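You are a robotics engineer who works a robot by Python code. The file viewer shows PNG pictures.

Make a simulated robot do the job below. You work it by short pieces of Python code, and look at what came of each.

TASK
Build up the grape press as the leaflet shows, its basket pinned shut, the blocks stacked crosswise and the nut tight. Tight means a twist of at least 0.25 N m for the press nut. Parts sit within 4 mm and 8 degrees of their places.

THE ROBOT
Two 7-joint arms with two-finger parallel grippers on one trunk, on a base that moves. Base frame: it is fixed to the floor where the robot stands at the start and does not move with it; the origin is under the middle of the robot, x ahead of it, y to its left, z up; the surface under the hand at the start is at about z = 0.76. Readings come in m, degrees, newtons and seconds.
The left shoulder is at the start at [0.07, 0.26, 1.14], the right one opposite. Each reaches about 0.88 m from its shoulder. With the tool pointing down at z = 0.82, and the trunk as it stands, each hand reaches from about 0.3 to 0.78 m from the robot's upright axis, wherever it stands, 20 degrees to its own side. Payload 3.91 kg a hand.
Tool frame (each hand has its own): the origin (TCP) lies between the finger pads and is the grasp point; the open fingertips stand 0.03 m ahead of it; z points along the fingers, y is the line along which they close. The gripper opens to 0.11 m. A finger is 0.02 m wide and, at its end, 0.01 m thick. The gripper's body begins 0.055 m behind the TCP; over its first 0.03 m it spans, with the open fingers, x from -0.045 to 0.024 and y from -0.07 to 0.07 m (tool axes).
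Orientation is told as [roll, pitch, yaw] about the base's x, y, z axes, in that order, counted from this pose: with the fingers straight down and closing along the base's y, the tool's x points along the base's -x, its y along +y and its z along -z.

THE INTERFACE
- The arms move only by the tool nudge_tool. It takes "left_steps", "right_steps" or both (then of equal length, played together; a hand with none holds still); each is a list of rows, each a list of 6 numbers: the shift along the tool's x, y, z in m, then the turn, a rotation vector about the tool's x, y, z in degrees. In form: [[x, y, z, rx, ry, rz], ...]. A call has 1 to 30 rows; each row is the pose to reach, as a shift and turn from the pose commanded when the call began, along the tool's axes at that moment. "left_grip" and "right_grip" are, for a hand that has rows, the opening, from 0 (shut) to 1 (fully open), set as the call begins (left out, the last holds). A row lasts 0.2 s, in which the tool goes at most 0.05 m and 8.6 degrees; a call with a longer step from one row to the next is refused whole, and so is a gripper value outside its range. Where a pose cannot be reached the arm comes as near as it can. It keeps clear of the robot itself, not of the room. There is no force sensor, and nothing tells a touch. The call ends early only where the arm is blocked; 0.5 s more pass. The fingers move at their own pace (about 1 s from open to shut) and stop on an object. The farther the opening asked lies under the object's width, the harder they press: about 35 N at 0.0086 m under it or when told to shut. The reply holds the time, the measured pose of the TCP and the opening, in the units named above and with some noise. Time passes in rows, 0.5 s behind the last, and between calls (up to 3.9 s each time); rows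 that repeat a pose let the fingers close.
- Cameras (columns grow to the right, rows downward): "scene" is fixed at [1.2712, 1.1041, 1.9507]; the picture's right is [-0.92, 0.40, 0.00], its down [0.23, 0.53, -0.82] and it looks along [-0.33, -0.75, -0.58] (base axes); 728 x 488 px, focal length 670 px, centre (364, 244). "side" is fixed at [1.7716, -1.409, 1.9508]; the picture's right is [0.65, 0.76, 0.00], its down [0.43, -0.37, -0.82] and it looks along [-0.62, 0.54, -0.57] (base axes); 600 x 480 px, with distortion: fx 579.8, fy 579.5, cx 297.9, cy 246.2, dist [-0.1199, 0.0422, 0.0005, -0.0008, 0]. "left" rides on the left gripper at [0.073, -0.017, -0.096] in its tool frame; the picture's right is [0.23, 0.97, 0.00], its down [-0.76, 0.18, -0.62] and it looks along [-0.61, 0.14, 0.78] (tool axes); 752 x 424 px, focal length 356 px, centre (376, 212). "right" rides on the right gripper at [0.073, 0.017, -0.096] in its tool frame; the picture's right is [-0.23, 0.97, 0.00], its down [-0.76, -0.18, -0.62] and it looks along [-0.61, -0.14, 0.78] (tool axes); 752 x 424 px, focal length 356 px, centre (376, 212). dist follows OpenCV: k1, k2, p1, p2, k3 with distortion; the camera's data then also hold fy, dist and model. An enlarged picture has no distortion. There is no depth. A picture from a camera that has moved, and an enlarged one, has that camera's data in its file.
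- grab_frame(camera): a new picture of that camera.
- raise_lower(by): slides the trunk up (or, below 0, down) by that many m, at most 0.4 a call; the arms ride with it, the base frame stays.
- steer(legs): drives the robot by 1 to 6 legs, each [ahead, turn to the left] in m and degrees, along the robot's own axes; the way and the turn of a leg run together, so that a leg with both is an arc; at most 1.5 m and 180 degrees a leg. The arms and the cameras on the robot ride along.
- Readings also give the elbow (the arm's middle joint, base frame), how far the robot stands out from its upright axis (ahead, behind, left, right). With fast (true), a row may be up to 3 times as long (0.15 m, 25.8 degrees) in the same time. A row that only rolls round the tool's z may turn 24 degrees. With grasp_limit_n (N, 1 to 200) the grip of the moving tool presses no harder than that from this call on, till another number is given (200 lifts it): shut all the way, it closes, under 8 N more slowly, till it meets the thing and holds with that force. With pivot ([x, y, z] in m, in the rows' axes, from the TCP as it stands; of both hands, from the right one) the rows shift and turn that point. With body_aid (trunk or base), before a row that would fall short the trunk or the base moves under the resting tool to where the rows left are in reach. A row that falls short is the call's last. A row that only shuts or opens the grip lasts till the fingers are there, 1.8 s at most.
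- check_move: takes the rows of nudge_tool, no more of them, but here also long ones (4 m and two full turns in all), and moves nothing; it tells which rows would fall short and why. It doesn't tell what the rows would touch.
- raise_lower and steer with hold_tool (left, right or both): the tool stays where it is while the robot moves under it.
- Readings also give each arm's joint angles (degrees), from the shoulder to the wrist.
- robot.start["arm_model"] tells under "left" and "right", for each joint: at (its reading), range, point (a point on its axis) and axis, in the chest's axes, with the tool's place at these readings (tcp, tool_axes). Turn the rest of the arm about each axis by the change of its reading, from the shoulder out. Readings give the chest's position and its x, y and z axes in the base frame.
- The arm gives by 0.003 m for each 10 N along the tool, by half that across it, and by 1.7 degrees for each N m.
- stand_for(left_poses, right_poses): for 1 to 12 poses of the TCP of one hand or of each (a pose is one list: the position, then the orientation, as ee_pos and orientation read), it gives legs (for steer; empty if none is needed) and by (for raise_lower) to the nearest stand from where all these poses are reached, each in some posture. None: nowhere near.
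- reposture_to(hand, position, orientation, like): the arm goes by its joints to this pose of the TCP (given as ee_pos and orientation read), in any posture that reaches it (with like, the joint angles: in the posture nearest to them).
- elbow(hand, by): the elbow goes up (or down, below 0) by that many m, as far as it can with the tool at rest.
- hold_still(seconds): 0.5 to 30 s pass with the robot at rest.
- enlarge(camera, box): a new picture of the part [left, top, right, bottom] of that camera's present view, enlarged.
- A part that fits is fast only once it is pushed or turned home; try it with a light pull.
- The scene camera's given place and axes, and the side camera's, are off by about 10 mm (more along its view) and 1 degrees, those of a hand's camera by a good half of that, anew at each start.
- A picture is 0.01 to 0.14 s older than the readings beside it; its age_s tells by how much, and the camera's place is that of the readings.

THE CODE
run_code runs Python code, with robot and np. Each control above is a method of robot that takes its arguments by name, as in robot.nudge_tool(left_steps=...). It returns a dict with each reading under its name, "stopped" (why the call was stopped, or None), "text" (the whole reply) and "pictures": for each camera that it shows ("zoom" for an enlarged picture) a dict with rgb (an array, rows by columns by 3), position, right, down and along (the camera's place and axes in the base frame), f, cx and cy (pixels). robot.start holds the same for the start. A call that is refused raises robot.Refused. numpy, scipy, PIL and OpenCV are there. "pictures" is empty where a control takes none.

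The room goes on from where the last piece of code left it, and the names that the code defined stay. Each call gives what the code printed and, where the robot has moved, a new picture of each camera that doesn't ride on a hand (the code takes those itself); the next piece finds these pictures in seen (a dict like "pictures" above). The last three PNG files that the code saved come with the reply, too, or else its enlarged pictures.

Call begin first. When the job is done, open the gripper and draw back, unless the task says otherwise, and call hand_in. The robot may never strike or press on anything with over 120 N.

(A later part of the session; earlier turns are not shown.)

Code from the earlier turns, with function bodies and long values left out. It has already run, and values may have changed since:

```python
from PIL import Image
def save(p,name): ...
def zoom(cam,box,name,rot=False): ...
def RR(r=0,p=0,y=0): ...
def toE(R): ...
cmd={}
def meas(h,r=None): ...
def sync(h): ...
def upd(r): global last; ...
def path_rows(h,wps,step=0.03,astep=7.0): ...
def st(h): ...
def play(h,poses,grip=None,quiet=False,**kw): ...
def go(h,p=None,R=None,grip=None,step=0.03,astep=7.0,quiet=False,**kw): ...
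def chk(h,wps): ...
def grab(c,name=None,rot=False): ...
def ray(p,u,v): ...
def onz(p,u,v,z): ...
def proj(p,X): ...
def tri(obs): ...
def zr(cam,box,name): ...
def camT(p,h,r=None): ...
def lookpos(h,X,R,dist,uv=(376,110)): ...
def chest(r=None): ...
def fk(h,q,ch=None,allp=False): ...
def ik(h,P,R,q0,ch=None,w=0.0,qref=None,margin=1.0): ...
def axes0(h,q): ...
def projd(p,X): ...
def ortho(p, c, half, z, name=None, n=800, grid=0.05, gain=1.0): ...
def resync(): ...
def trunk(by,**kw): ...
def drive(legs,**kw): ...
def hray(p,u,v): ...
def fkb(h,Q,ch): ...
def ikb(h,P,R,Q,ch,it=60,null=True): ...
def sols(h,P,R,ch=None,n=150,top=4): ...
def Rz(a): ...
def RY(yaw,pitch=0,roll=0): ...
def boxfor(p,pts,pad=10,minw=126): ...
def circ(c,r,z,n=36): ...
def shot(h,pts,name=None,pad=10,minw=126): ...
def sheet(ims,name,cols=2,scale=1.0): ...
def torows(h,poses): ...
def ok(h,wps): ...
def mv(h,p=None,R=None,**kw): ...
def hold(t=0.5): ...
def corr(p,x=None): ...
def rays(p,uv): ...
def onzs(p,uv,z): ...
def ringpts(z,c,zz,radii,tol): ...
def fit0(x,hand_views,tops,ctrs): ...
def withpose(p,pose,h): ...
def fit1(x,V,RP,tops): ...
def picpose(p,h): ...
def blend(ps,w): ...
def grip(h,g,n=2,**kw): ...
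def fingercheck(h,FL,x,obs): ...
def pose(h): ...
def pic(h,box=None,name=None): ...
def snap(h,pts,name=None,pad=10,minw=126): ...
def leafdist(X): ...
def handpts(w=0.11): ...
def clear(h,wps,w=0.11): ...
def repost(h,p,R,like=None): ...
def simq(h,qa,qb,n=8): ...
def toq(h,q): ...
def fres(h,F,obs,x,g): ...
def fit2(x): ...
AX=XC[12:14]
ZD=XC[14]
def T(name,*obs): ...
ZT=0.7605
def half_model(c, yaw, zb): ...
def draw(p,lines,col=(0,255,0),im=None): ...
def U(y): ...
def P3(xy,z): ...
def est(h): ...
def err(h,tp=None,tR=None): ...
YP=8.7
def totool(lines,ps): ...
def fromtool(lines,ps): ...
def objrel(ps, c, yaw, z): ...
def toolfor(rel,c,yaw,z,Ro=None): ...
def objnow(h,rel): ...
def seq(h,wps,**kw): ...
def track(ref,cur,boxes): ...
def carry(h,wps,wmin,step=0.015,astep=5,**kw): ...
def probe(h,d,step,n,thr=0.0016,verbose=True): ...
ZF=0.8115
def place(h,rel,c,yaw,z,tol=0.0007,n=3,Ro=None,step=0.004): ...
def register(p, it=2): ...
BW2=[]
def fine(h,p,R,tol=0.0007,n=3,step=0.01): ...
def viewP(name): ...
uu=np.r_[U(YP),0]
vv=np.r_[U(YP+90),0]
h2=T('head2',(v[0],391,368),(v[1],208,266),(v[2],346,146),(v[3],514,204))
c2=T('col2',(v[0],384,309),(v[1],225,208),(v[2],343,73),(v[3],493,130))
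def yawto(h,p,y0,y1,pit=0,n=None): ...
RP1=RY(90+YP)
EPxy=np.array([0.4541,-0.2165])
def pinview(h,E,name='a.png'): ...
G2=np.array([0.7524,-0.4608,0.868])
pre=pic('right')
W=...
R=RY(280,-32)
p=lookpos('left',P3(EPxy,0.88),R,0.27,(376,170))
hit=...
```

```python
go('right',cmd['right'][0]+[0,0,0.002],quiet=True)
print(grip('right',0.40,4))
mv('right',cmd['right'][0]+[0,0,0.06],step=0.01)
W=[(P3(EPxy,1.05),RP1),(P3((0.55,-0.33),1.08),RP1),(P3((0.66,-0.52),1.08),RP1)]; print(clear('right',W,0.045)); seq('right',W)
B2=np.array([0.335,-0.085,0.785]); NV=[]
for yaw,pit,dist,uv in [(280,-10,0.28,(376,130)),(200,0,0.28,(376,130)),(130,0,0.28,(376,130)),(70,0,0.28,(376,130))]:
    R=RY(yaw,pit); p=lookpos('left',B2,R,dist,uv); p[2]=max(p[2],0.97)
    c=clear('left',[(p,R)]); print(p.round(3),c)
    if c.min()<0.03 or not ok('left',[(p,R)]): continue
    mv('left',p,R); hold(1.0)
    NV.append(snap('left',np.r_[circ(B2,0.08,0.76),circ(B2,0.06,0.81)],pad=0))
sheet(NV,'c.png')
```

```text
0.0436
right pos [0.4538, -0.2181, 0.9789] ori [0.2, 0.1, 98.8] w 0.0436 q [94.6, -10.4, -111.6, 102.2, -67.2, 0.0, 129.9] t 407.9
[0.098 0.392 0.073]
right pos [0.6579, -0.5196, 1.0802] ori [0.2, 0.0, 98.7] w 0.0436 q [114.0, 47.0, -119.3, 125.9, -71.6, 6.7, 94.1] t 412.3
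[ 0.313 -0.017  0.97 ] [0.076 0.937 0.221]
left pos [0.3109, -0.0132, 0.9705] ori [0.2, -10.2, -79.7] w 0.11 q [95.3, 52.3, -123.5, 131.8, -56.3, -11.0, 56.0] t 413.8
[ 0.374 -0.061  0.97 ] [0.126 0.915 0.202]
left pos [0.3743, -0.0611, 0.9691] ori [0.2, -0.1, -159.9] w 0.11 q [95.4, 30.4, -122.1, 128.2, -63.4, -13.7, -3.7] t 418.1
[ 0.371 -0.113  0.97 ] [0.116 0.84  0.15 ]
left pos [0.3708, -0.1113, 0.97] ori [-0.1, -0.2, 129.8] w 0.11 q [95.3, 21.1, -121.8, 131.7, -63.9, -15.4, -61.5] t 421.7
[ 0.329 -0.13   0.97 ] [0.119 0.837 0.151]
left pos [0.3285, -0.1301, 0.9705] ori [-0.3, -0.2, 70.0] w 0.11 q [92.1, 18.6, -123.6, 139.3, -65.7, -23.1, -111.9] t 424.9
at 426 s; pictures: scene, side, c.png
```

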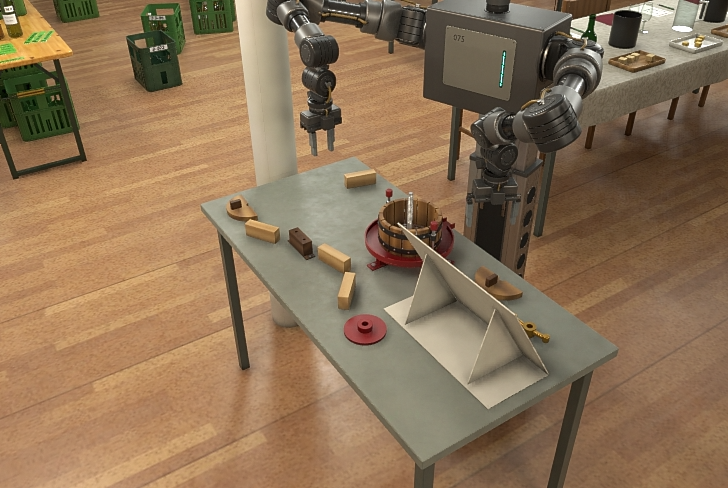

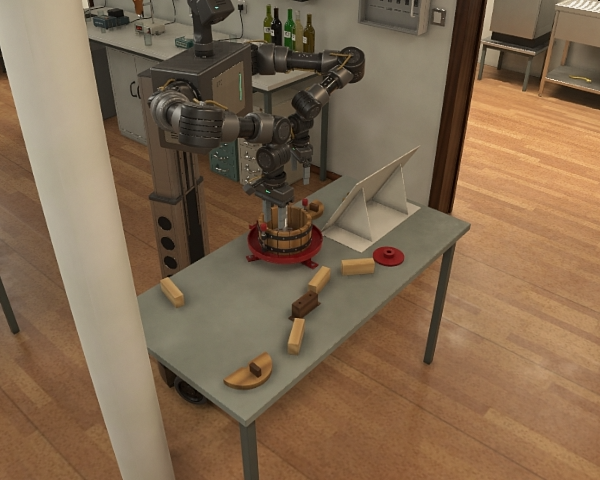

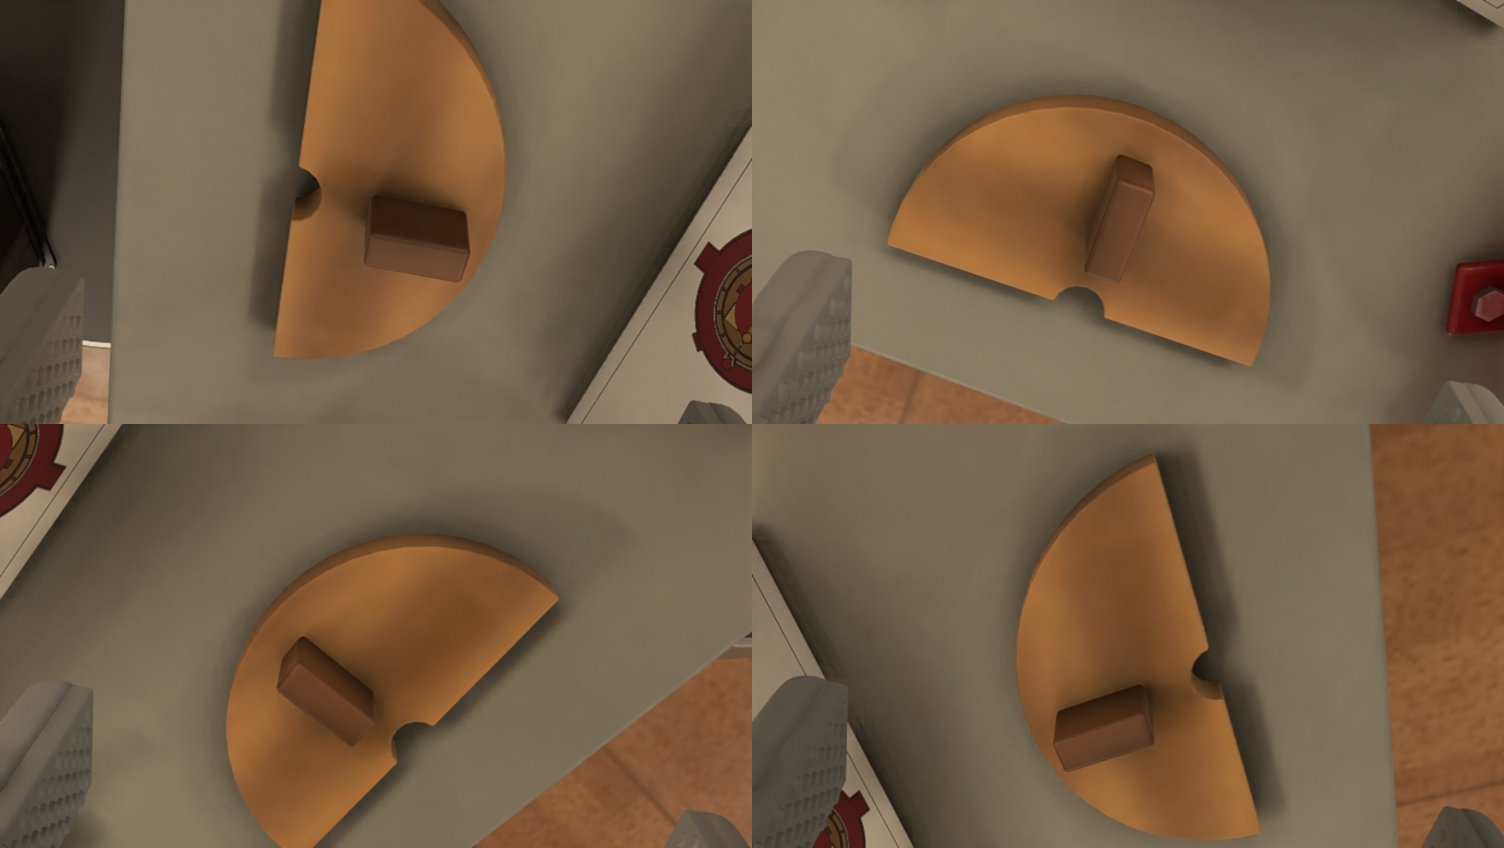

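```python
v=NV
kp=T('+y corner',(v[1],135,244),(v[3],508,409))
km=T('-y corner',(v[0],274,356),(v[1],500,366),(v[2],559,175),(v[3],404,31))
np_=T('+y notch',(v[0],299,166),(v[1],301,301),(v[2],397,339),(v[3],469,276))
nm_=T('-y notch',(v[0],292,220),(v[1],353,318),(v[2],433,302),(v[3],457,224))
hc=[T('h o+',(v[1],368,180),(v[0],469,251),(v[3],313,347)),T('h o-',(v[1],402,192),(v[0],461,281),(v[3],302,314)),T('h i-',(v[1],368,282),(v[0],364,264),(v[3],393,287)),T('h i+',(v[1],335,271),(v[0],367,232),(v[3],402,319))]
d=kp-km; y2=np.degrees(np.arctan2(-d[0],d[1])); c2_=((kp+km)/2)[:2]; print(c2_,y2,np.linalg.norm(d)/2)
print([(Rz(-y2)@(x-P3(c2_,ZT))).round(4).tolist() for x in hc+[np_,nm_]])
print((Rz(-y2)@(onz(v[0],505,180,ZT+0.002)-P3(c2_,ZT))).round(4))
ortho(v[1],c2_+[0.03,0],0.09,(kp[2]+km[2])/2,'a.png',grid=0.01)
```

```text
+y corner [ 0.2871 -0.0058  0.7802] [0.0002, 0.0002]
-y corner [ 0.318  -0.1556  0.778 ] [0.0004, 0.0011, 0.002, 0.0013]
+y notch [ 0.2999 -0.0693  0.7795] [0.0011, 0.0012, 0.001, 0.0011]
-y notch [ 0.3042 -0.0905  0.7791] [0.0008, 0.0015, 0.0011, 0.0003]
h o+ [ 0.3619 -0.0612  0.8056] [0.0009, 0.001, 0.0009]
h o- [ 0.3646 -0.0737  0.804 ] [0.0004, 0.0004, 0.0]
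h i- [ 0.3305 -0.0811  0.8044] [0.001, 0.0005, 0.0007]
h i+ [ 0.3276 -0.0688  0.8048] [0.0014, 0.0016, 0.0013]
[ 0.30255659 -0.08069925] 11.66830389613776 0.07643978793960364
[[0.0621, 0.0071, 0.0451], [0.0621, -0.0057, 0.0435], [0.0273, -0.0061, 0.0439], [0.0269, 0.0066, 0.0443], [-0.0003, 0.0117, 0.019], [-0.0004, -0.0099, 0.0186]]
[0.0759 0.0146 0.002 ]
at 426 s; pictures: a.png
```

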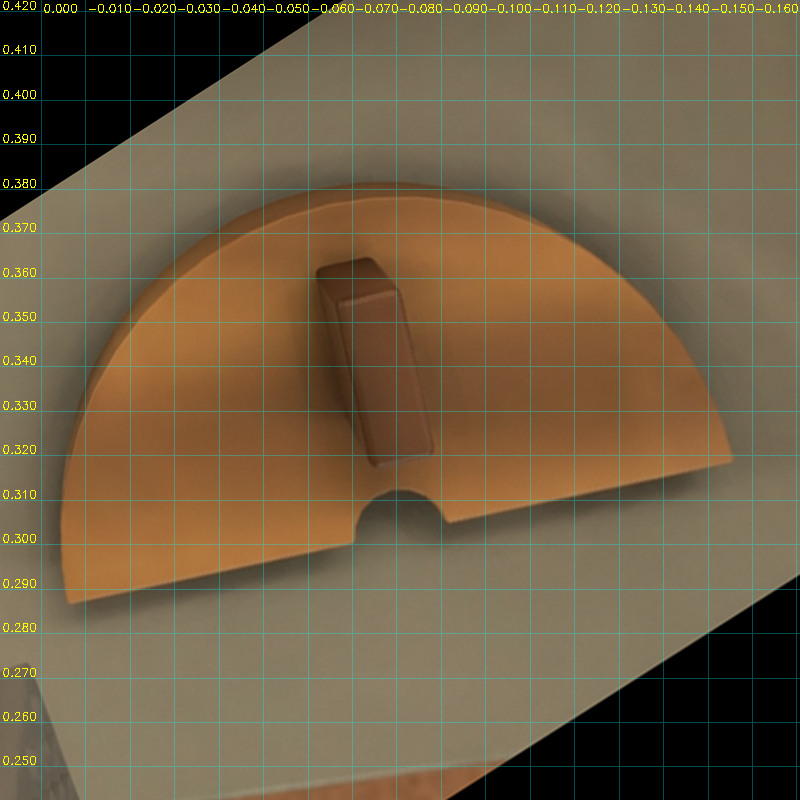

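```python
def board_model(c,yaw,zb):
    # handle toward +u; c = centre of the full disc
    Rm=Rz(yaw); th=np.radians(np.linspace(-89.3,89.3,50)); L=[]
    for z in (0,0.018):
        t2=np.radians(np.linspace(85,-85,12))
        k=np.r_[np.c_[0.0765*np.cos(th),0.0765*np.sin(th)],np.c_[0.011*np.cos(t2),0.011*np.sin(t2)]]; k=np.r_[k,k[:1]]
        L.append(np.c_[k,np.full(len(k),z)])
    k=np.array([[0.0275,-0.007],[0.0635,-0.007],[0.0635,0.007],[0.0275,0.007],[0.0275,-0.007]]); L.append(np.c_[k,np.full(5,0.044)])
    return [l@Rm.T+[c[0],c[1],zb] for l in L]
cb2=c2_-0.001*U(y2)+0.0003*U(y2+90); M2=board_model(cb2,y2,ZT)
sheet([draw(x,M2) for x in NV],'a.png')
G=P3(cb2+0.056*U(y2),ZT+0.018+0.0315); RG=RY(y2+180,-8)
rel=objrel((G,RG),cb2,y2,ZT)
print(clear('left',[(G+[0,0,0.12],RG),(G,RG)],0.04))
for z in (0.935,0.818):
    p,R=toolfor(rel,AX,YP-180,z); print(p.round(3),toE(R).round(1),sols('left',p,R))
    p,R=toolfor(rel,AX,YP,z); print(p.round(3),toE(R).round(1),sols('right',p,R))
    p,R=toolfor(rel,AX,YP-180,z); print(p.round(3),toE(R).round(1),sols('right',p,R))
print(sols('left',G,RG))
```

```text
[0.051 0.84  0.152]
[ 0.416 -0.333  0.984] [ 0.  -8.   8.7] [(3, [96, -19, -116, 121, -67, -16, -151], [0.45, -0.15, 1.36])]
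[ 0.526 -0.316  0.984] [   0.    -8.  -171.3] [(26, [96, 9, -119, 111, -58, 3, 28], [0.66, -0.49, 1.36])]
[ 0.416 -0.333  0.984] [ 0.  -8.   8.7] [(8, [98, -14, -121, 131, -67, -17, -111], [0.58, -0.36, 1.37])]
[ 0.416 -0.333  0.867] [ 0.  -8.   8.7] [(7, [7, -1, -60, 109, 1, -107, 41], [0.14, -0.17, 0.96]), (5, [77, -17, -125, 106, -65, -28, -165], [0.44, -0.14, 1.24])]
[ 0.526 -0.316  0.867] [   0.    -8.  -171.3] [(24, [79, 9, -118, 97, -59, -7, 15], [0.65, -0.49, 1.25])]
[ 0.416 -0.333  0.867] [ 0.  -8.   8.7] [(12, [77, -10, -127, 115, -70, -31, -125], [0.59, -0.39, 1.23]), (3, [4, 7, -55, 117, 0, -112, 74], [0.36, -0.63, 0.96]), (1, [-8, -9, -28, 116, -46, -114, 87], [0.26, -0.58, 0.96])]
[(23, [70, 27, -119, 102, -60, -19, -32], [0.29, 0.11, 1.2]), (2, [1, 10, -24, 105, 28, -113, 161], [0.08, -0.11, 0.96]), (1, [0, -12, 14, 104, -42, -114, -168], [0.13, -0.22, 0.96])]
at 426 s; pictures: a.png
```

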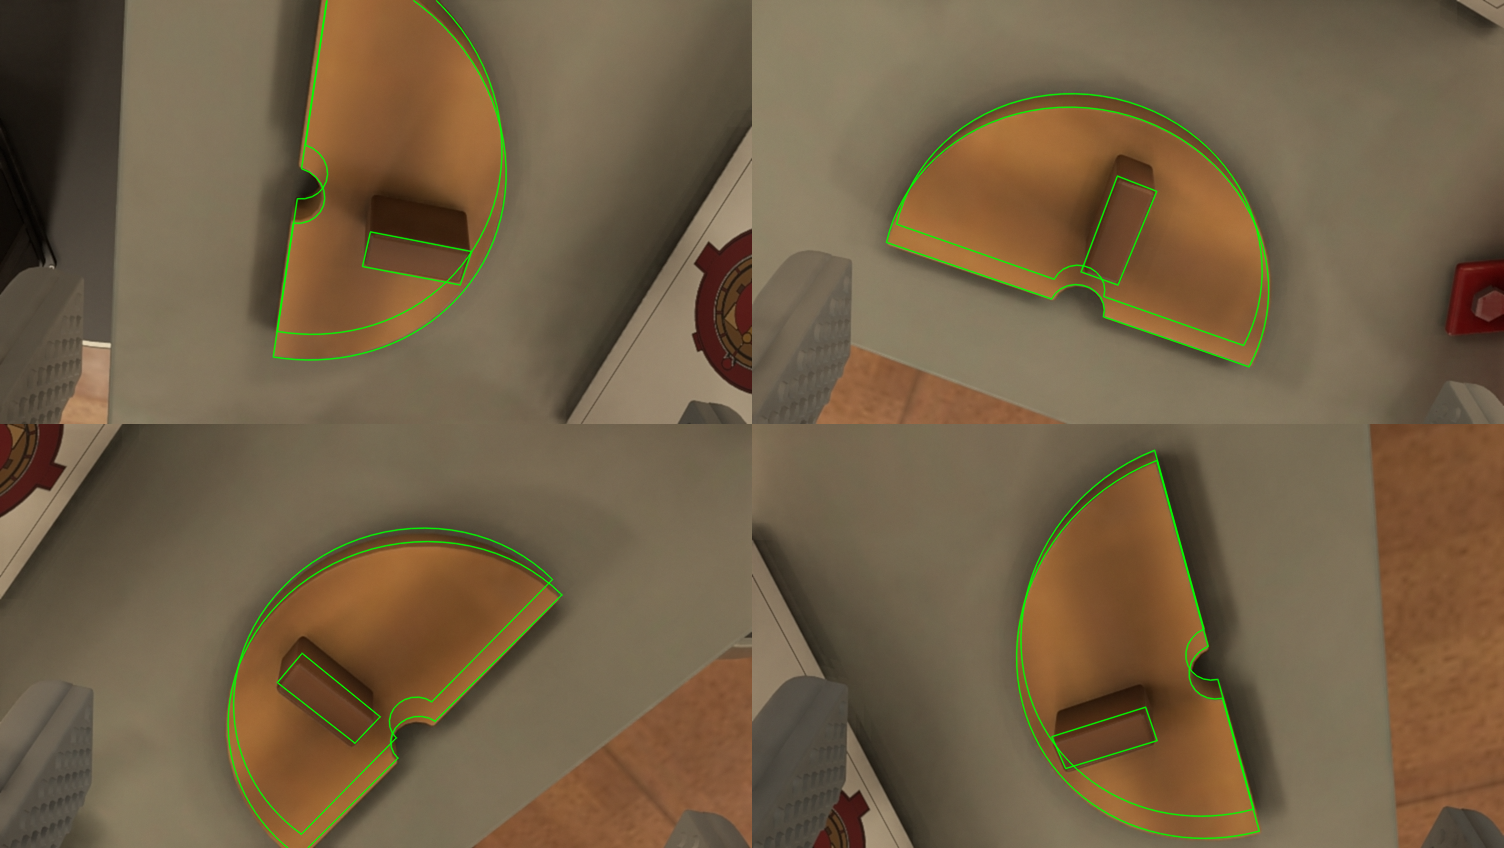

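```python
for z in (0.94,0.818):
    p,R=toolfor(rel,AX,YP,z); print(p.round(3),toE(R).round(1),sols('left',p,R))
def boardpath(rel):
    return [toolfor(rel,cb2,y2,0.80),toolfor(rel,cb2+[0.02,-0.02],y2+45,0.87),toolfor(rel,(0.38,-0.13),YP+80,0.945),toolfor(rel,AX+0.06*U(YP+90),YP+85,0.945),toolfor(rel,AX+0.004*U(YP+85),YP+85,0.945),
      toolfor(rel,AX+0.004*U(YP+55),YP+55,0.945),toolfor(rel,AX+0.004*U(YP+25),YP+25,0.945),toolfor(rel,AX+0.001*U(YP),YP,0.945),toolfor(rel,AX+0.001*U(YP),YP,0.905),toolfor(rel,AX,YP,0.818)]
W=[(G+[0,0,0.12],RG),(G,RG)]+boardpath(rel)
print(clear('left',W,0.03)); ok('left',W)
```

```text
[ 0.526 -0.316  0.989] [   0.    -8.  -171.3] [(7, [96, -16, -116, 87, -64, 15, -5], [0.45, -0.12, 1.36])]
[ 0.526 -0.316  0.867] [   0.    -8.  -171.3] [(5, [76, -17, -117, 69, -67, 3, -20], [0.44, -0.14, 1.24]), (2, [17, -19, -36, 79, -5, -112, -153], [0.25, -0.24, 1.01])]
[0.051 0.633 0.011]
at 426 s; pictures: scene, side
```

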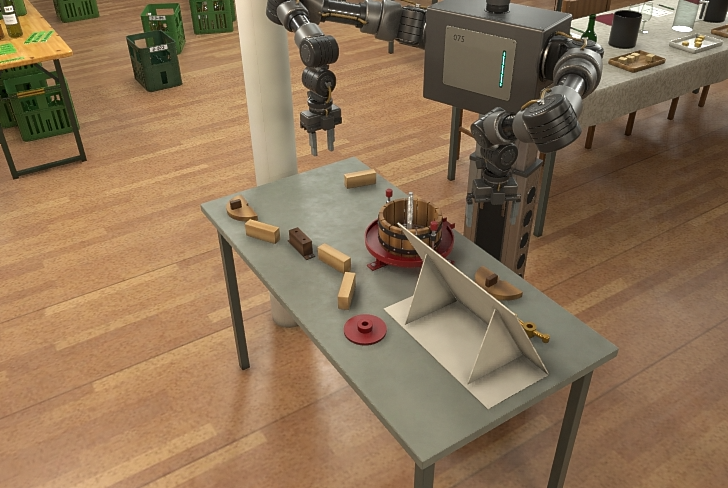

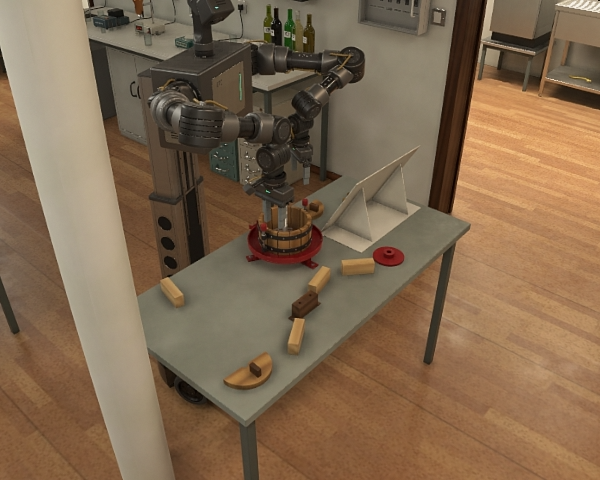

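```python
mv('left',[0.32,-0.08,0.99],RY(110))
drive([[0,-7]])
seq('left',[(G+[0,0,0.12],RG),(G+[0,0,0.05],RG)],grip=0.36)
fine('left',G,RG); pre=pic('left')
print(grip('left',0.0,6)); hold(); g0=pic('left'); err('left',G)
GP=blend([g0['pose'],pre['pose']],(1,1))
cb2h=cb2+((GP[0][:2]-cb2)@U(y2+90))*U(y2+90)
rel2=objrel(GP,cb2h,y2,ZT); H2=totool(board_model(cb2h,y2,ZT),GP)
mv('left',cmd['left'][0]+[0,0,0.015],step=0.004); hold(2); g1=pic('left')
sheet([draw(pre,M2),draw(g0,fromtool(H2,g0['pose'])),draw(g1,fromtool(H2,g1['pose']))],'a.png')
```

```text
left pos [0.3182, -0.0788, 0.9895] ori [-0.1, 0.1, 110.2] w 0.11 q [96.9, 29.4, -125.8, 140.4, -63.4, -20.2, -82.5] t 427.5
[0.1296, -0.4306, 20.1] chest [0.1306, -0.4323, 1.3363] [0.492, 0.284, 0.501, 0.595]
left pos [0.3554, -0.0702, 0.8622] ori [-0.1, -8.0, -168.4] w 0.0401 q [77.3, 35.0, -124.6, 116.4, -58.5, -19.6, -21.2] t 433.4
  err mm [0.9 0.9 0.2] deg [ 0.18  0.07 -0.04] w 0.0401
0.0136
  err mm [ 1.3  1.1 -0.2] deg [-0.01  0.02 -0.03] w 0.0136
left pos [0.3569, -0.0697, 0.8262] ori [-0.2, -8.0, -168.3] w 0.0136 q [72.5, 34.0, -124.4, 110.2, -55.6, -20.9, -26.0] t 441.3
at 443 s; pictures: scene, side, a.png
```

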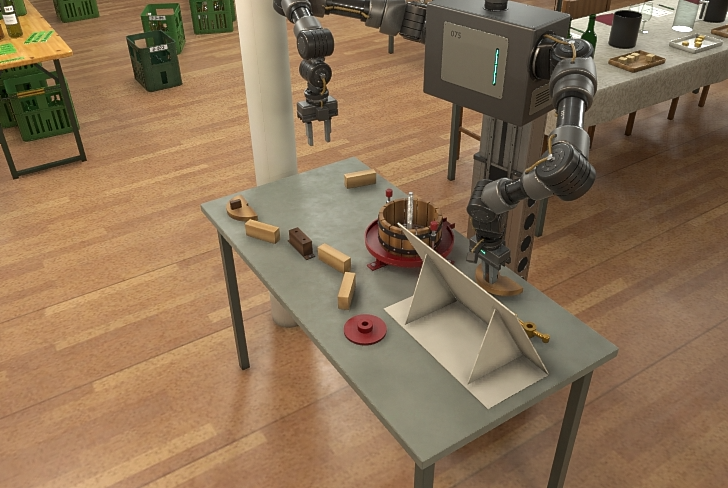

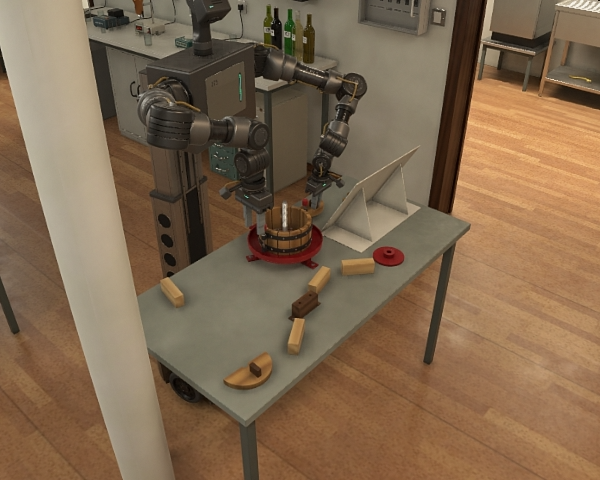

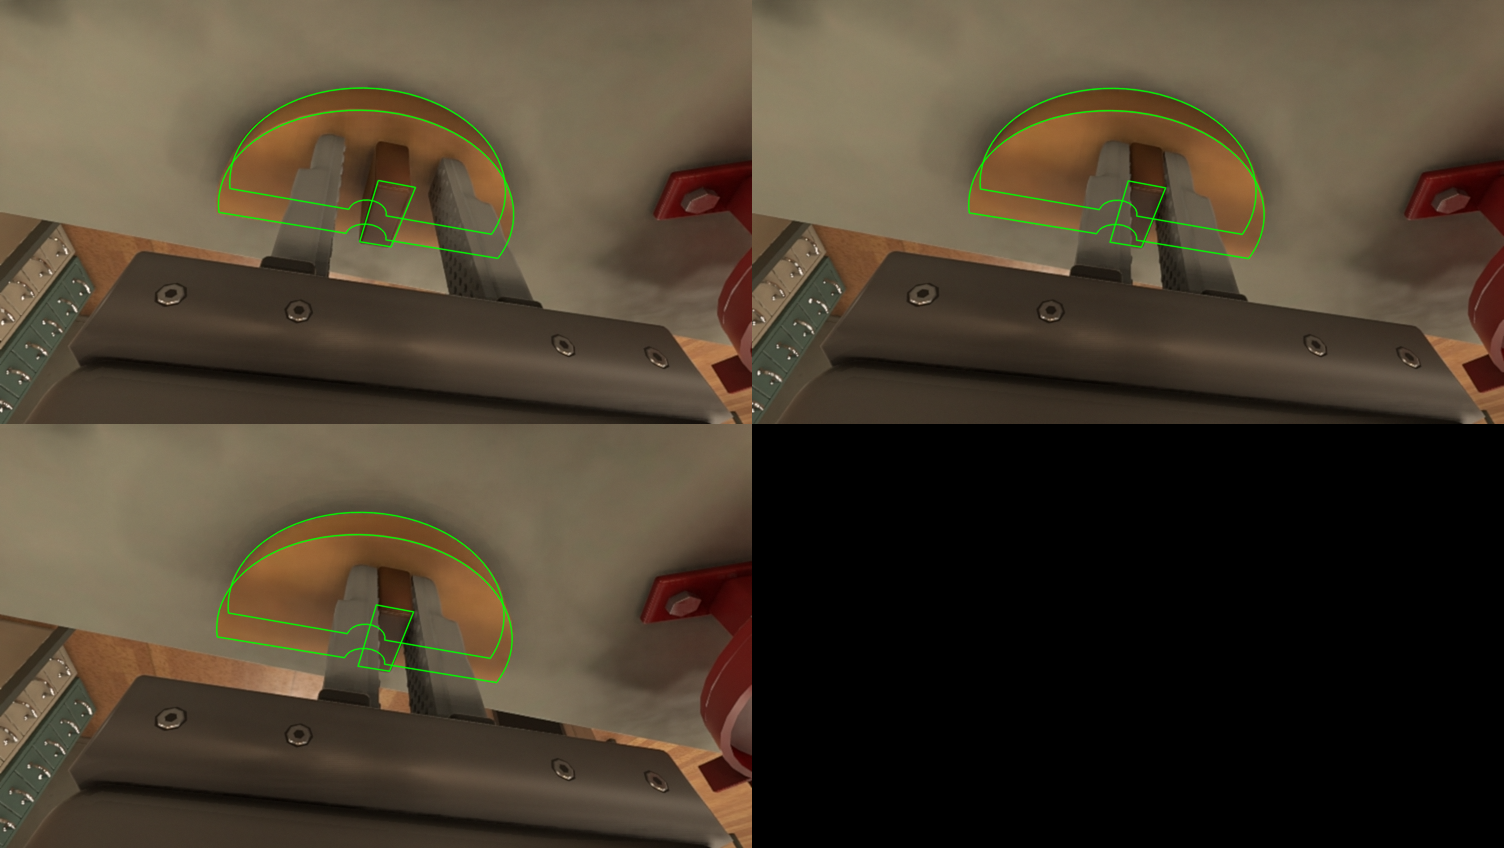

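```python
W=boardpath(rel2)
carry('left',W[:8],0.009)
place('left',rel2,AX+0.0008*U(YP),YP,0.909)
g=pic('left'); 
BK=half_model(AX+[-0.0007,0.001],8.67,ZF)+half_model(AX+[-0.0003,0.001],8.67+180,ZF)
Image.fromarray(draw(g,fromtool(H2,g['pose']))).save('a.png')
zoom('side',[245,180,335,270],'b.png');zoom('scene',[360,180,460,270],'c.png')
```

```text
left pos [0.5301, -0.3156, 0.9941] ori [-0.1, -7.8, -171.2] w 0.0136 q [97.6, -8.2, -116.6, 95.2, -61.7, 13.0, 1.5] t 457.3
obj [ 0.4715 -0.324   0.9096] [ 0.01 -0.2   8.91] err [-0.3  0.1  0.6]
at 462 s; pictures: scene, side, a.png, b.png, c.png
```

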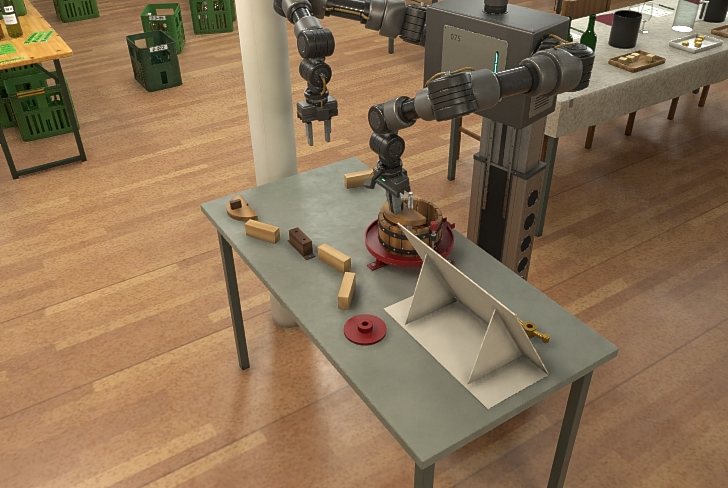

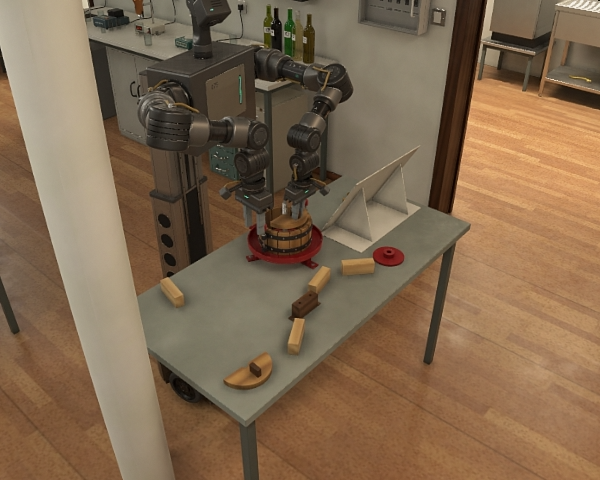

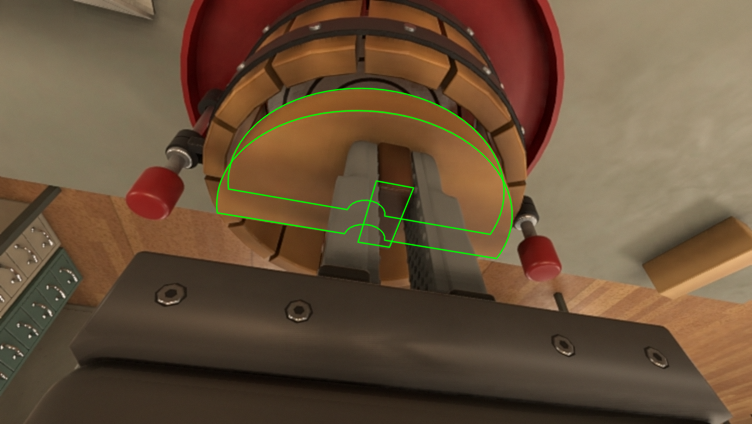

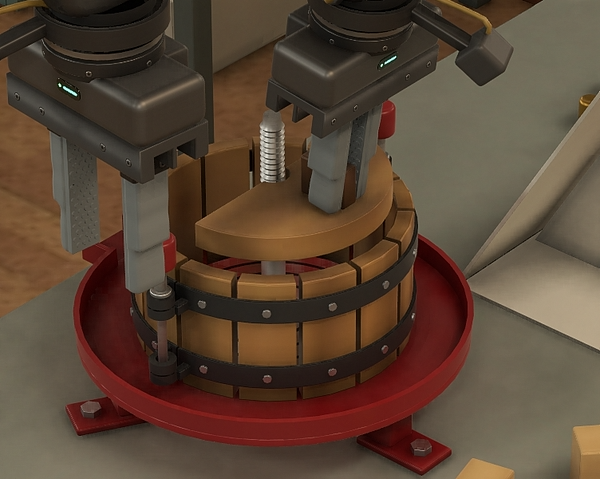

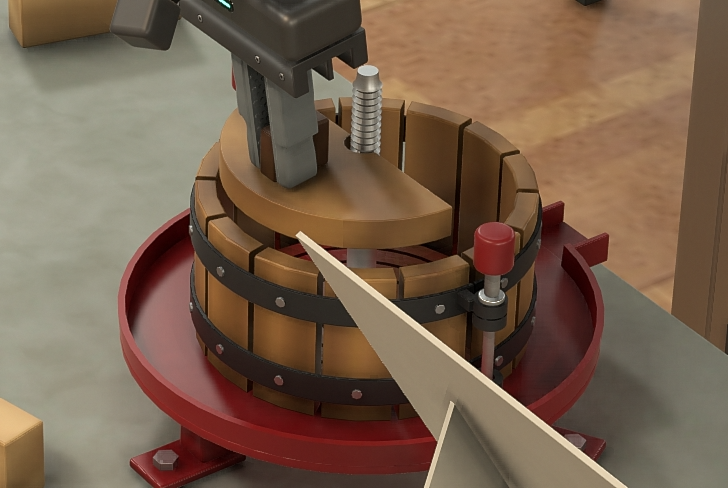

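```python
go('left',cmd['left'][0]-0.0006*uu+0.0004*vv,quiet=True)
hit,e=probe('left',[0,0,-1],0.004,6,thr=0.0025); print(hit)
g=pic('left'); Image.fromarray(draw(g,fromtool(H2,g['pose']))).save('a.png')
if not hit:
    hit,e=probe('left',[0,0,-1],0.01,5,thr=0.003); print(hit,objnow('left',rel2))
zoom('scene',[360,170,460,260],'c.png')
```

```text
cmd [ 0.5267 -0.3142  0.9545] err [ 0.6  1.8 -0.6] [ 0.05 -0.16  0.21] 0.0136
  cmd [ 0.5267 -0.3142  0.9505] err [1.1 0.2 0.6] [ 0.04 -0.2   0.25] 0.0136
  cmd [ 0.5267 -0.3142  0.9465] err [ 2.  -0.7  0.2] [ 0.04 -0.16  0.2 ] 0.0136
  cmd [ 0.5267 -0.3142  0.9425] err [ 0.9 -0.1  0.3] [-0.01 -0.18  0.23] 0.0136
  cmd [ 0.5267 -0.3142  0.9385] err [1.2 0.5 0.6] [ 0.03 -0.19  0.24] 0.0136
  cmd [ 0.5267 -0.3142  0.9345] err [ 0.7 -1.  -0.5] [ 0.03 -0.15  0.22] 0.0136
False
  cmd [ 0.5267 -0.3142  0.9245] err [ 0.4  0.1 -0.6] [ 0.05 -0.14  0.22] 0.0136
  cmd [ 0.5267 -0.3142  0.9145] err [ 1.3 -0.3  0.3] [ 0.01 -0.17  0.28] 0.0136
  cmd [ 0.5267 -0.3142  0.9045] err [ 2.7 -0.6 -0.3] [ 0.05 -0.15  0.25] 0.0136
  cmd [ 0.5267 -0.3142  0.8945] err [ 0.2 -0.3  0.2] [ 0.05 -0.18  0.23] 0.0136
  cmd [ 0.5267 -0.3142  0.8845] err [1.1 0.3 0.3] [ 0.01 -0.08  0.23] 0.0136
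False (array([ 0.47128444, -0.32281348,  0.83524591]), array([-5.30036916e-05, -8.16630538e-02,  8.93480093e+00]))
at 470 s; pictures: scene, side, a.png, c.png
```

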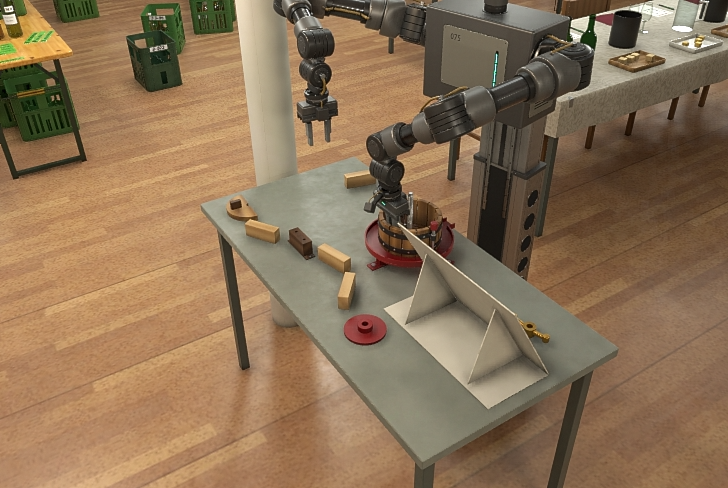

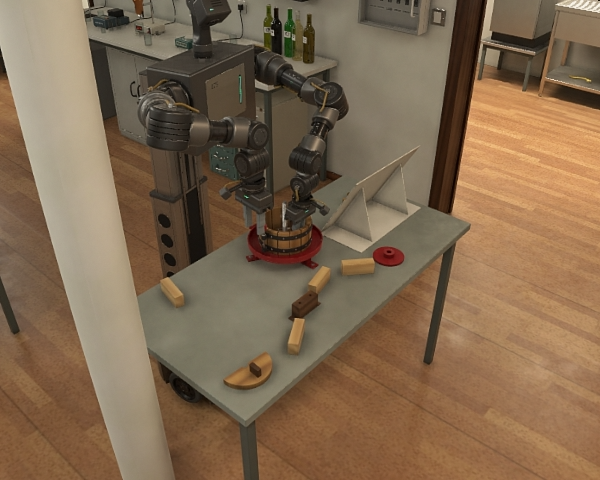

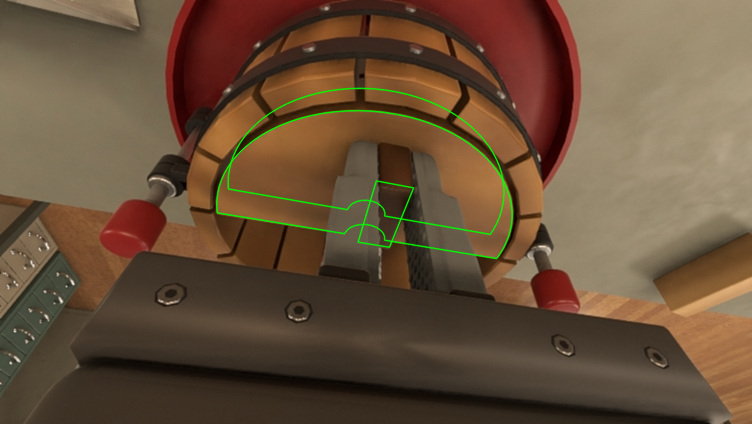

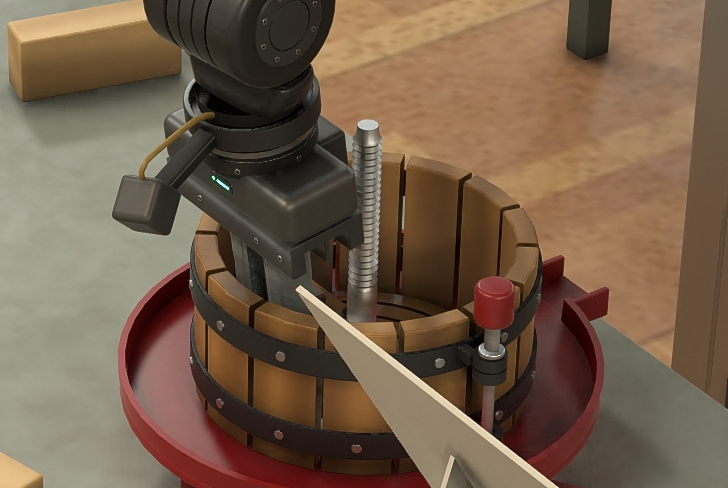

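```python
go('left',cmd['left'][0]-[0,0,0.011],step=0.004,quiet=True)
hit,e=probe('left',[0,0,-1],0.0015,9,thr=0.0018); print(hit,objnow('left',rel2))
go('left',cmd['left'][0]+[0,0,0.0015],quiet=True)
print(grip('left',0.22,4))
mv('left',cmd['left'][0]+[0,0,0.04],step=0.008)
mv('left',cmd['left'][0]+[0,0,0.12],step=0.02)
R=RY(200,5); p=lookpos('left',P3(AX,0.85),R,0.33,(376,110)); print(clear('left',[(p,R)])); mv('left',p,R,grip=1); hold()
z=snap('left',np.r_[circ(AX,0.11,0.84),circ(AX,0.11,0.9)],pad=0)
sheet([z,draw(z,board_model(AX,YP,ZD))],'a.png')
```

```text
cmd [ 0.5267 -0.3142  0.872 ] err [-0.   0.   0.7] [ 0.02 -0.16  0.23] 0.0136
  cmd [ 0.5267 -0.3142  0.8705] err [0.9 0.  0.5] [ 0.05 -0.14  0.2 ] 0.0136
  cmd [ 0.5267 -0.3142  0.869 ] err [ 0.8  0.7 -0.2] [ 0.05 -0.21  0.22] 0.0136
  cmd [ 0.5267 -0.3142  0.8675] err [ 0.8  0.7 -0.7] [ 0.04 -0.18  0.23] 0.0136
  cmd [ 0.5267 -0.3142  0.866 ] err [-0.   0.5  0.8] [-0.06 -0.09  0.23] 0.0136
  cmd [ 0.5267 -0.3142  0.8645] err [0.2 0.7 1.6] [-0.27 -0.04  0.1 ] 0.0136
  cmd [ 0.5267 -0.3142  0.863 ] err [0.2 0.7 3.1] [-0.2   0.04  0.17] 0.0136
True (array([ 0.4702687 , -0.32246965,  0.81672402]), array([-0.19529356,  0.07537892,  8.866654  ]))
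0.0246
left pos [0.5273, -0.3141, 0.9037] ori [0.1, -8.1, -171.2] w 0.0246 q [85.7, -9.4, -120.6, 85.8, -60.5, 5.9, -5.5] t 477.9
left pos [0.5292, -0.3138, 1.0246] ori [0.1, -8.0, -171.3] w 0.0246 q [98.2, -6.2, -111.5, 96.6, -66.6, 13.6, 1.2] t 479.5
[0.117 0.638 0.067]
left pos [0.4993, -0.3016, 1.0628] ori [0.2, 5.0, -160.1] w 0.1097 q [103.1, -3.9, -107.0, 115.6, -70.6, -0.2, 28.2] t 480.7
at 481 s; pictures: scene, side, a.png
```

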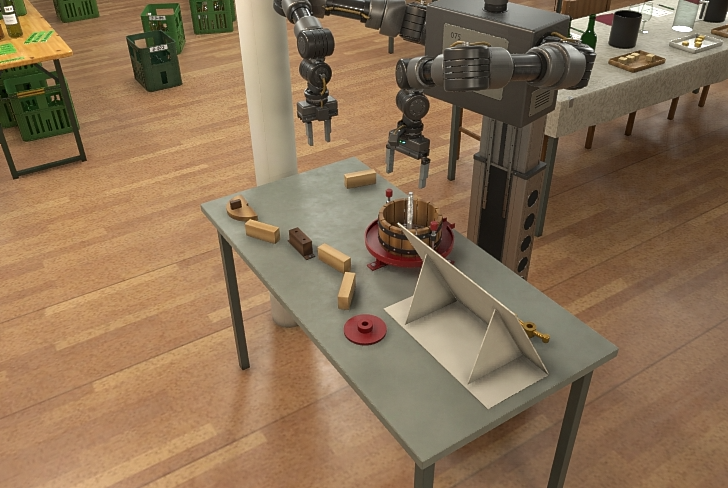

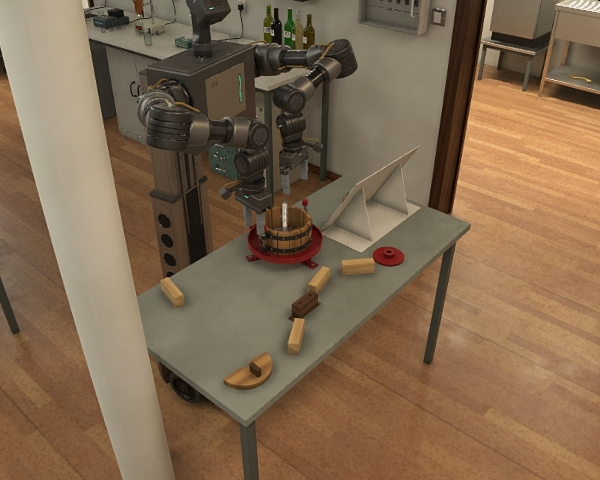

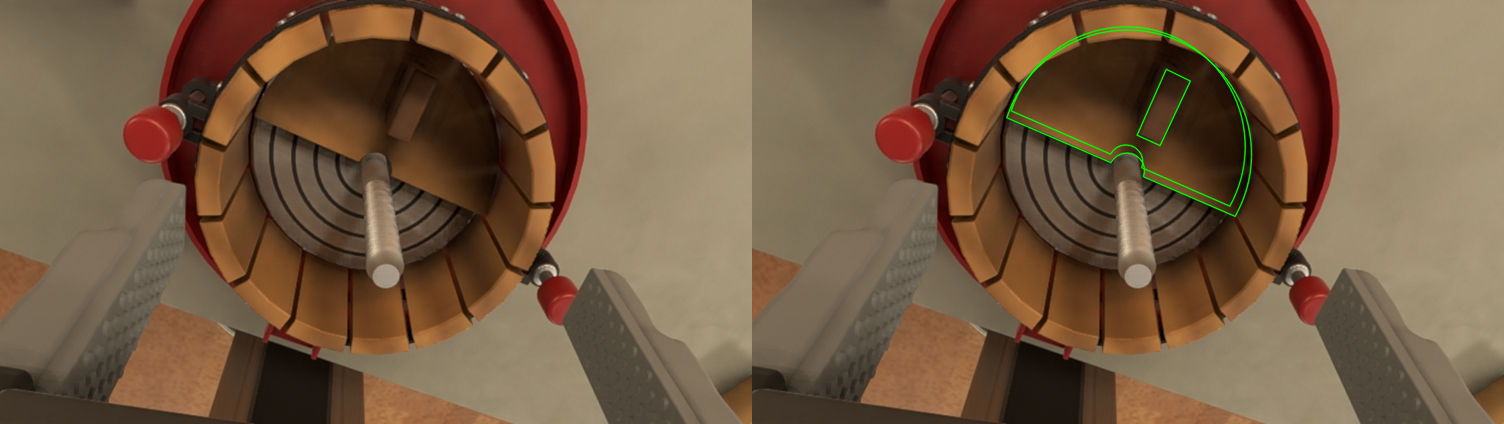

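```python
mv('left',[0.50,-0.05,1.18],RY(200))
z1=BW2[1][1]; a=onz(z1,502,171,ZT+0.018); bb=onz(z1,534,358,ZT+0.018); d=a-bb
y1=np.degrees(np.arctan2(-d[0],d[1])); cb1=((a+bb)/2)[:2]-0.001*U(y1); print(cb1,y1,np.linalg.norm(d)/2)
G=P3(cb1+0.056*U(y1),ZT+0.0495); RG=RY(y1+180,-8)
c0=chest()[0]
for hd in (20,30,40):
    for cz in (1.15,1.25):
        print(hd,cz,sols('right',G,RG,(P3(c0,cz),Rz(hd)),top=1),sols('right',G+[0,0,0.08],RG,(P3(c0,cz),Rz(hd)),top=1))
```

```text
left pos [0.502, -0.0508, 1.1806] ori [0.1, -0.3, -159.8] w 0.1097 q [121.8, 31.6, -116.2, 114.9, -71.0, 21.1, -9.4] t 483.6
[ 0.83141856 -0.77477925] 3.7292850735864165 0.07758856142347591
20 1.15 [(15, [63, 33, 21, 20, -58, -99, -143], [0.63, -0.75, 1.04])] [(7, [76, 35, 21, 10, -71, -106, -130], [0.65, -0.76, 1.1])]
20 1.25 [(16, [57, 25, 14, 18, 16, -86, 152], [0.63, -0.7, 1.09])] [(18, [61, 32, 19, 21, -52, -97, -148], [0.63, -0.75, 1.12])]
30 1.15 [(13, [94, 36, 133, 44, 62, 41, 31], [0.7, -0.68, 1.15])] [(16, [107, 33, 130, 54, 58, 47, 24], [0.69, -0.67, 1.22])]
30 1.25 [(21, [45, 41, 28, 24, -52, -88, -150], [0.64, -0.74, 1.08])] [(13, [88, 49, -133, 34, -69, 38, -75], [0.69, -0.72, 1.22])]
40 1.15 [(19, [99, 45, 128, 56, 57, 36, 19], [0.73, -0.65, 1.17])] [(24, [115, 43, 123, 65, 51, 44, 12], [0.72, -0.64, 1.25])]
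40 1.25 [(24, [72, 63, -122, 35, -60, 34, -72], [0.7, -0.72, 1.17])] [(17, [94, 46, 129, 53, 59, 34, 22], [0.73, -0.65, 1.25])]
at 484 s; pictures: scene, side
```

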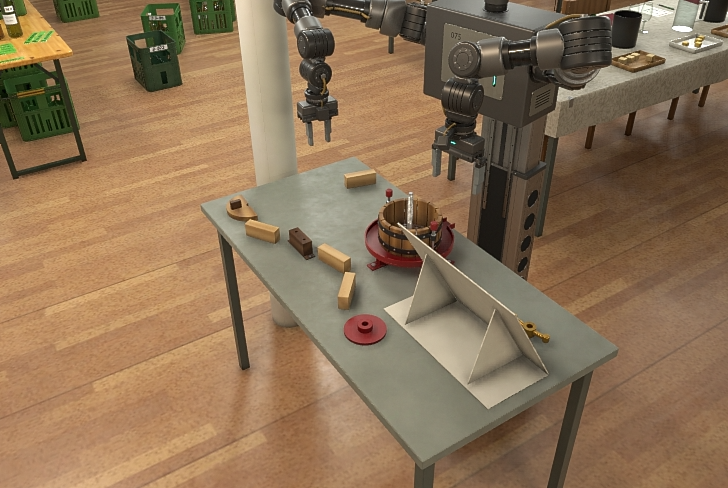

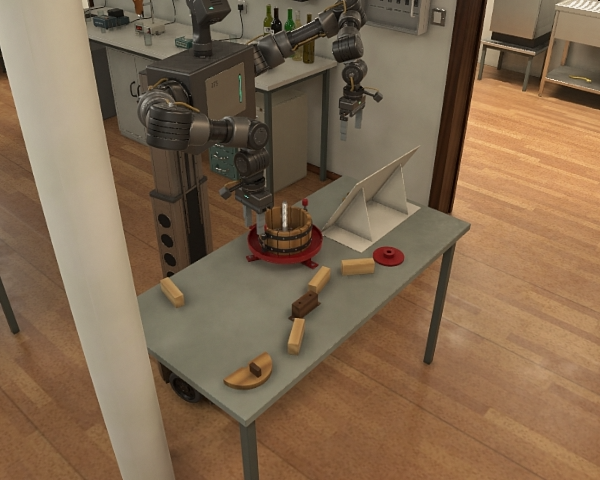

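```python
mv('right',[0.72,-0.70,1.10],RY(140))
drive([[0,20]]); trunk(1.22-chest()[0][2])
NV1=[]; B1=P3(cb1+[0.035,0],0.785)
for yaw,pit,dist,uv in [(184,5,0.25,(376,120)),(260,0,0.26,(376,130))]:
    R=RY(yaw,pit); p=lookpos('right',B1,R,dist,uv)
    c=clear('right',[(p,R)]); print(p.round(3),c)
    if c.min()<0.03 or not ok('right',[(p,R)]): continue
    mv('right',p,R,grip=1); hold(1.0)
    NV1.append(snap('right',np.r_[circ(B1,0.08,0.76),circ(B1,0.06,0.81)],pad=0))
sheet(NV1+[draw(x,board_model(cb1,y1,ZT)) for x in NV1],'c.png')
```

```text
right pos [0.7208, -0.7011, 1.1003] ori [-0.2, -0.2, 139.9] w 0.0436 q [117.7, 60.2, -125.0, 108.1, -75.9, 9.5, 15.1] t 485.6
[0.133, -0.4339, 40.1] chest [0.1316, -0.4331, 1.3339] [0.581, 0.284, 0.512, 0.655]
chest [0.1311, -0.4331, 1.2228]
left pos [0.348, 0.0525, 1.0644] ori [0.2, -0.2, -139.9] w 0.1097 q [121.9, 31.7, -116.0, 115.2, -71.0, 21.0, -9.3] t 489.5
right pos [0.7761, -0.484, 0.9864] ori [0.0, -0.2, 159.7] w 0.0436 q [117.7, 60.2, -125.0, 108.1, -75.7, 9.5, 15.2] t 489.5
[ 0.881 -0.78   0.919] [0.29  0.201 0.306]
right pos [0.8836, -0.7763, 0.9179] ori [-0.1, 5.2, -176.1] w 0.1098 q [115.6, 86.2, -127.8, 71.7, -74.1, 3.4, -68.0] t 492.7
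[ 0.881 -0.741  0.924] [0.53  0.208 0.493]
right pos [0.8824, -0.7382, 0.9226] ori [0.2, 0.1, -99.6] w 0.1098 q [112.3, 79.6, -127.8, 70.3, -76.0, 9.0, -139.8] t 496.4
at 497 s; pictures: scene, side, c.png
```

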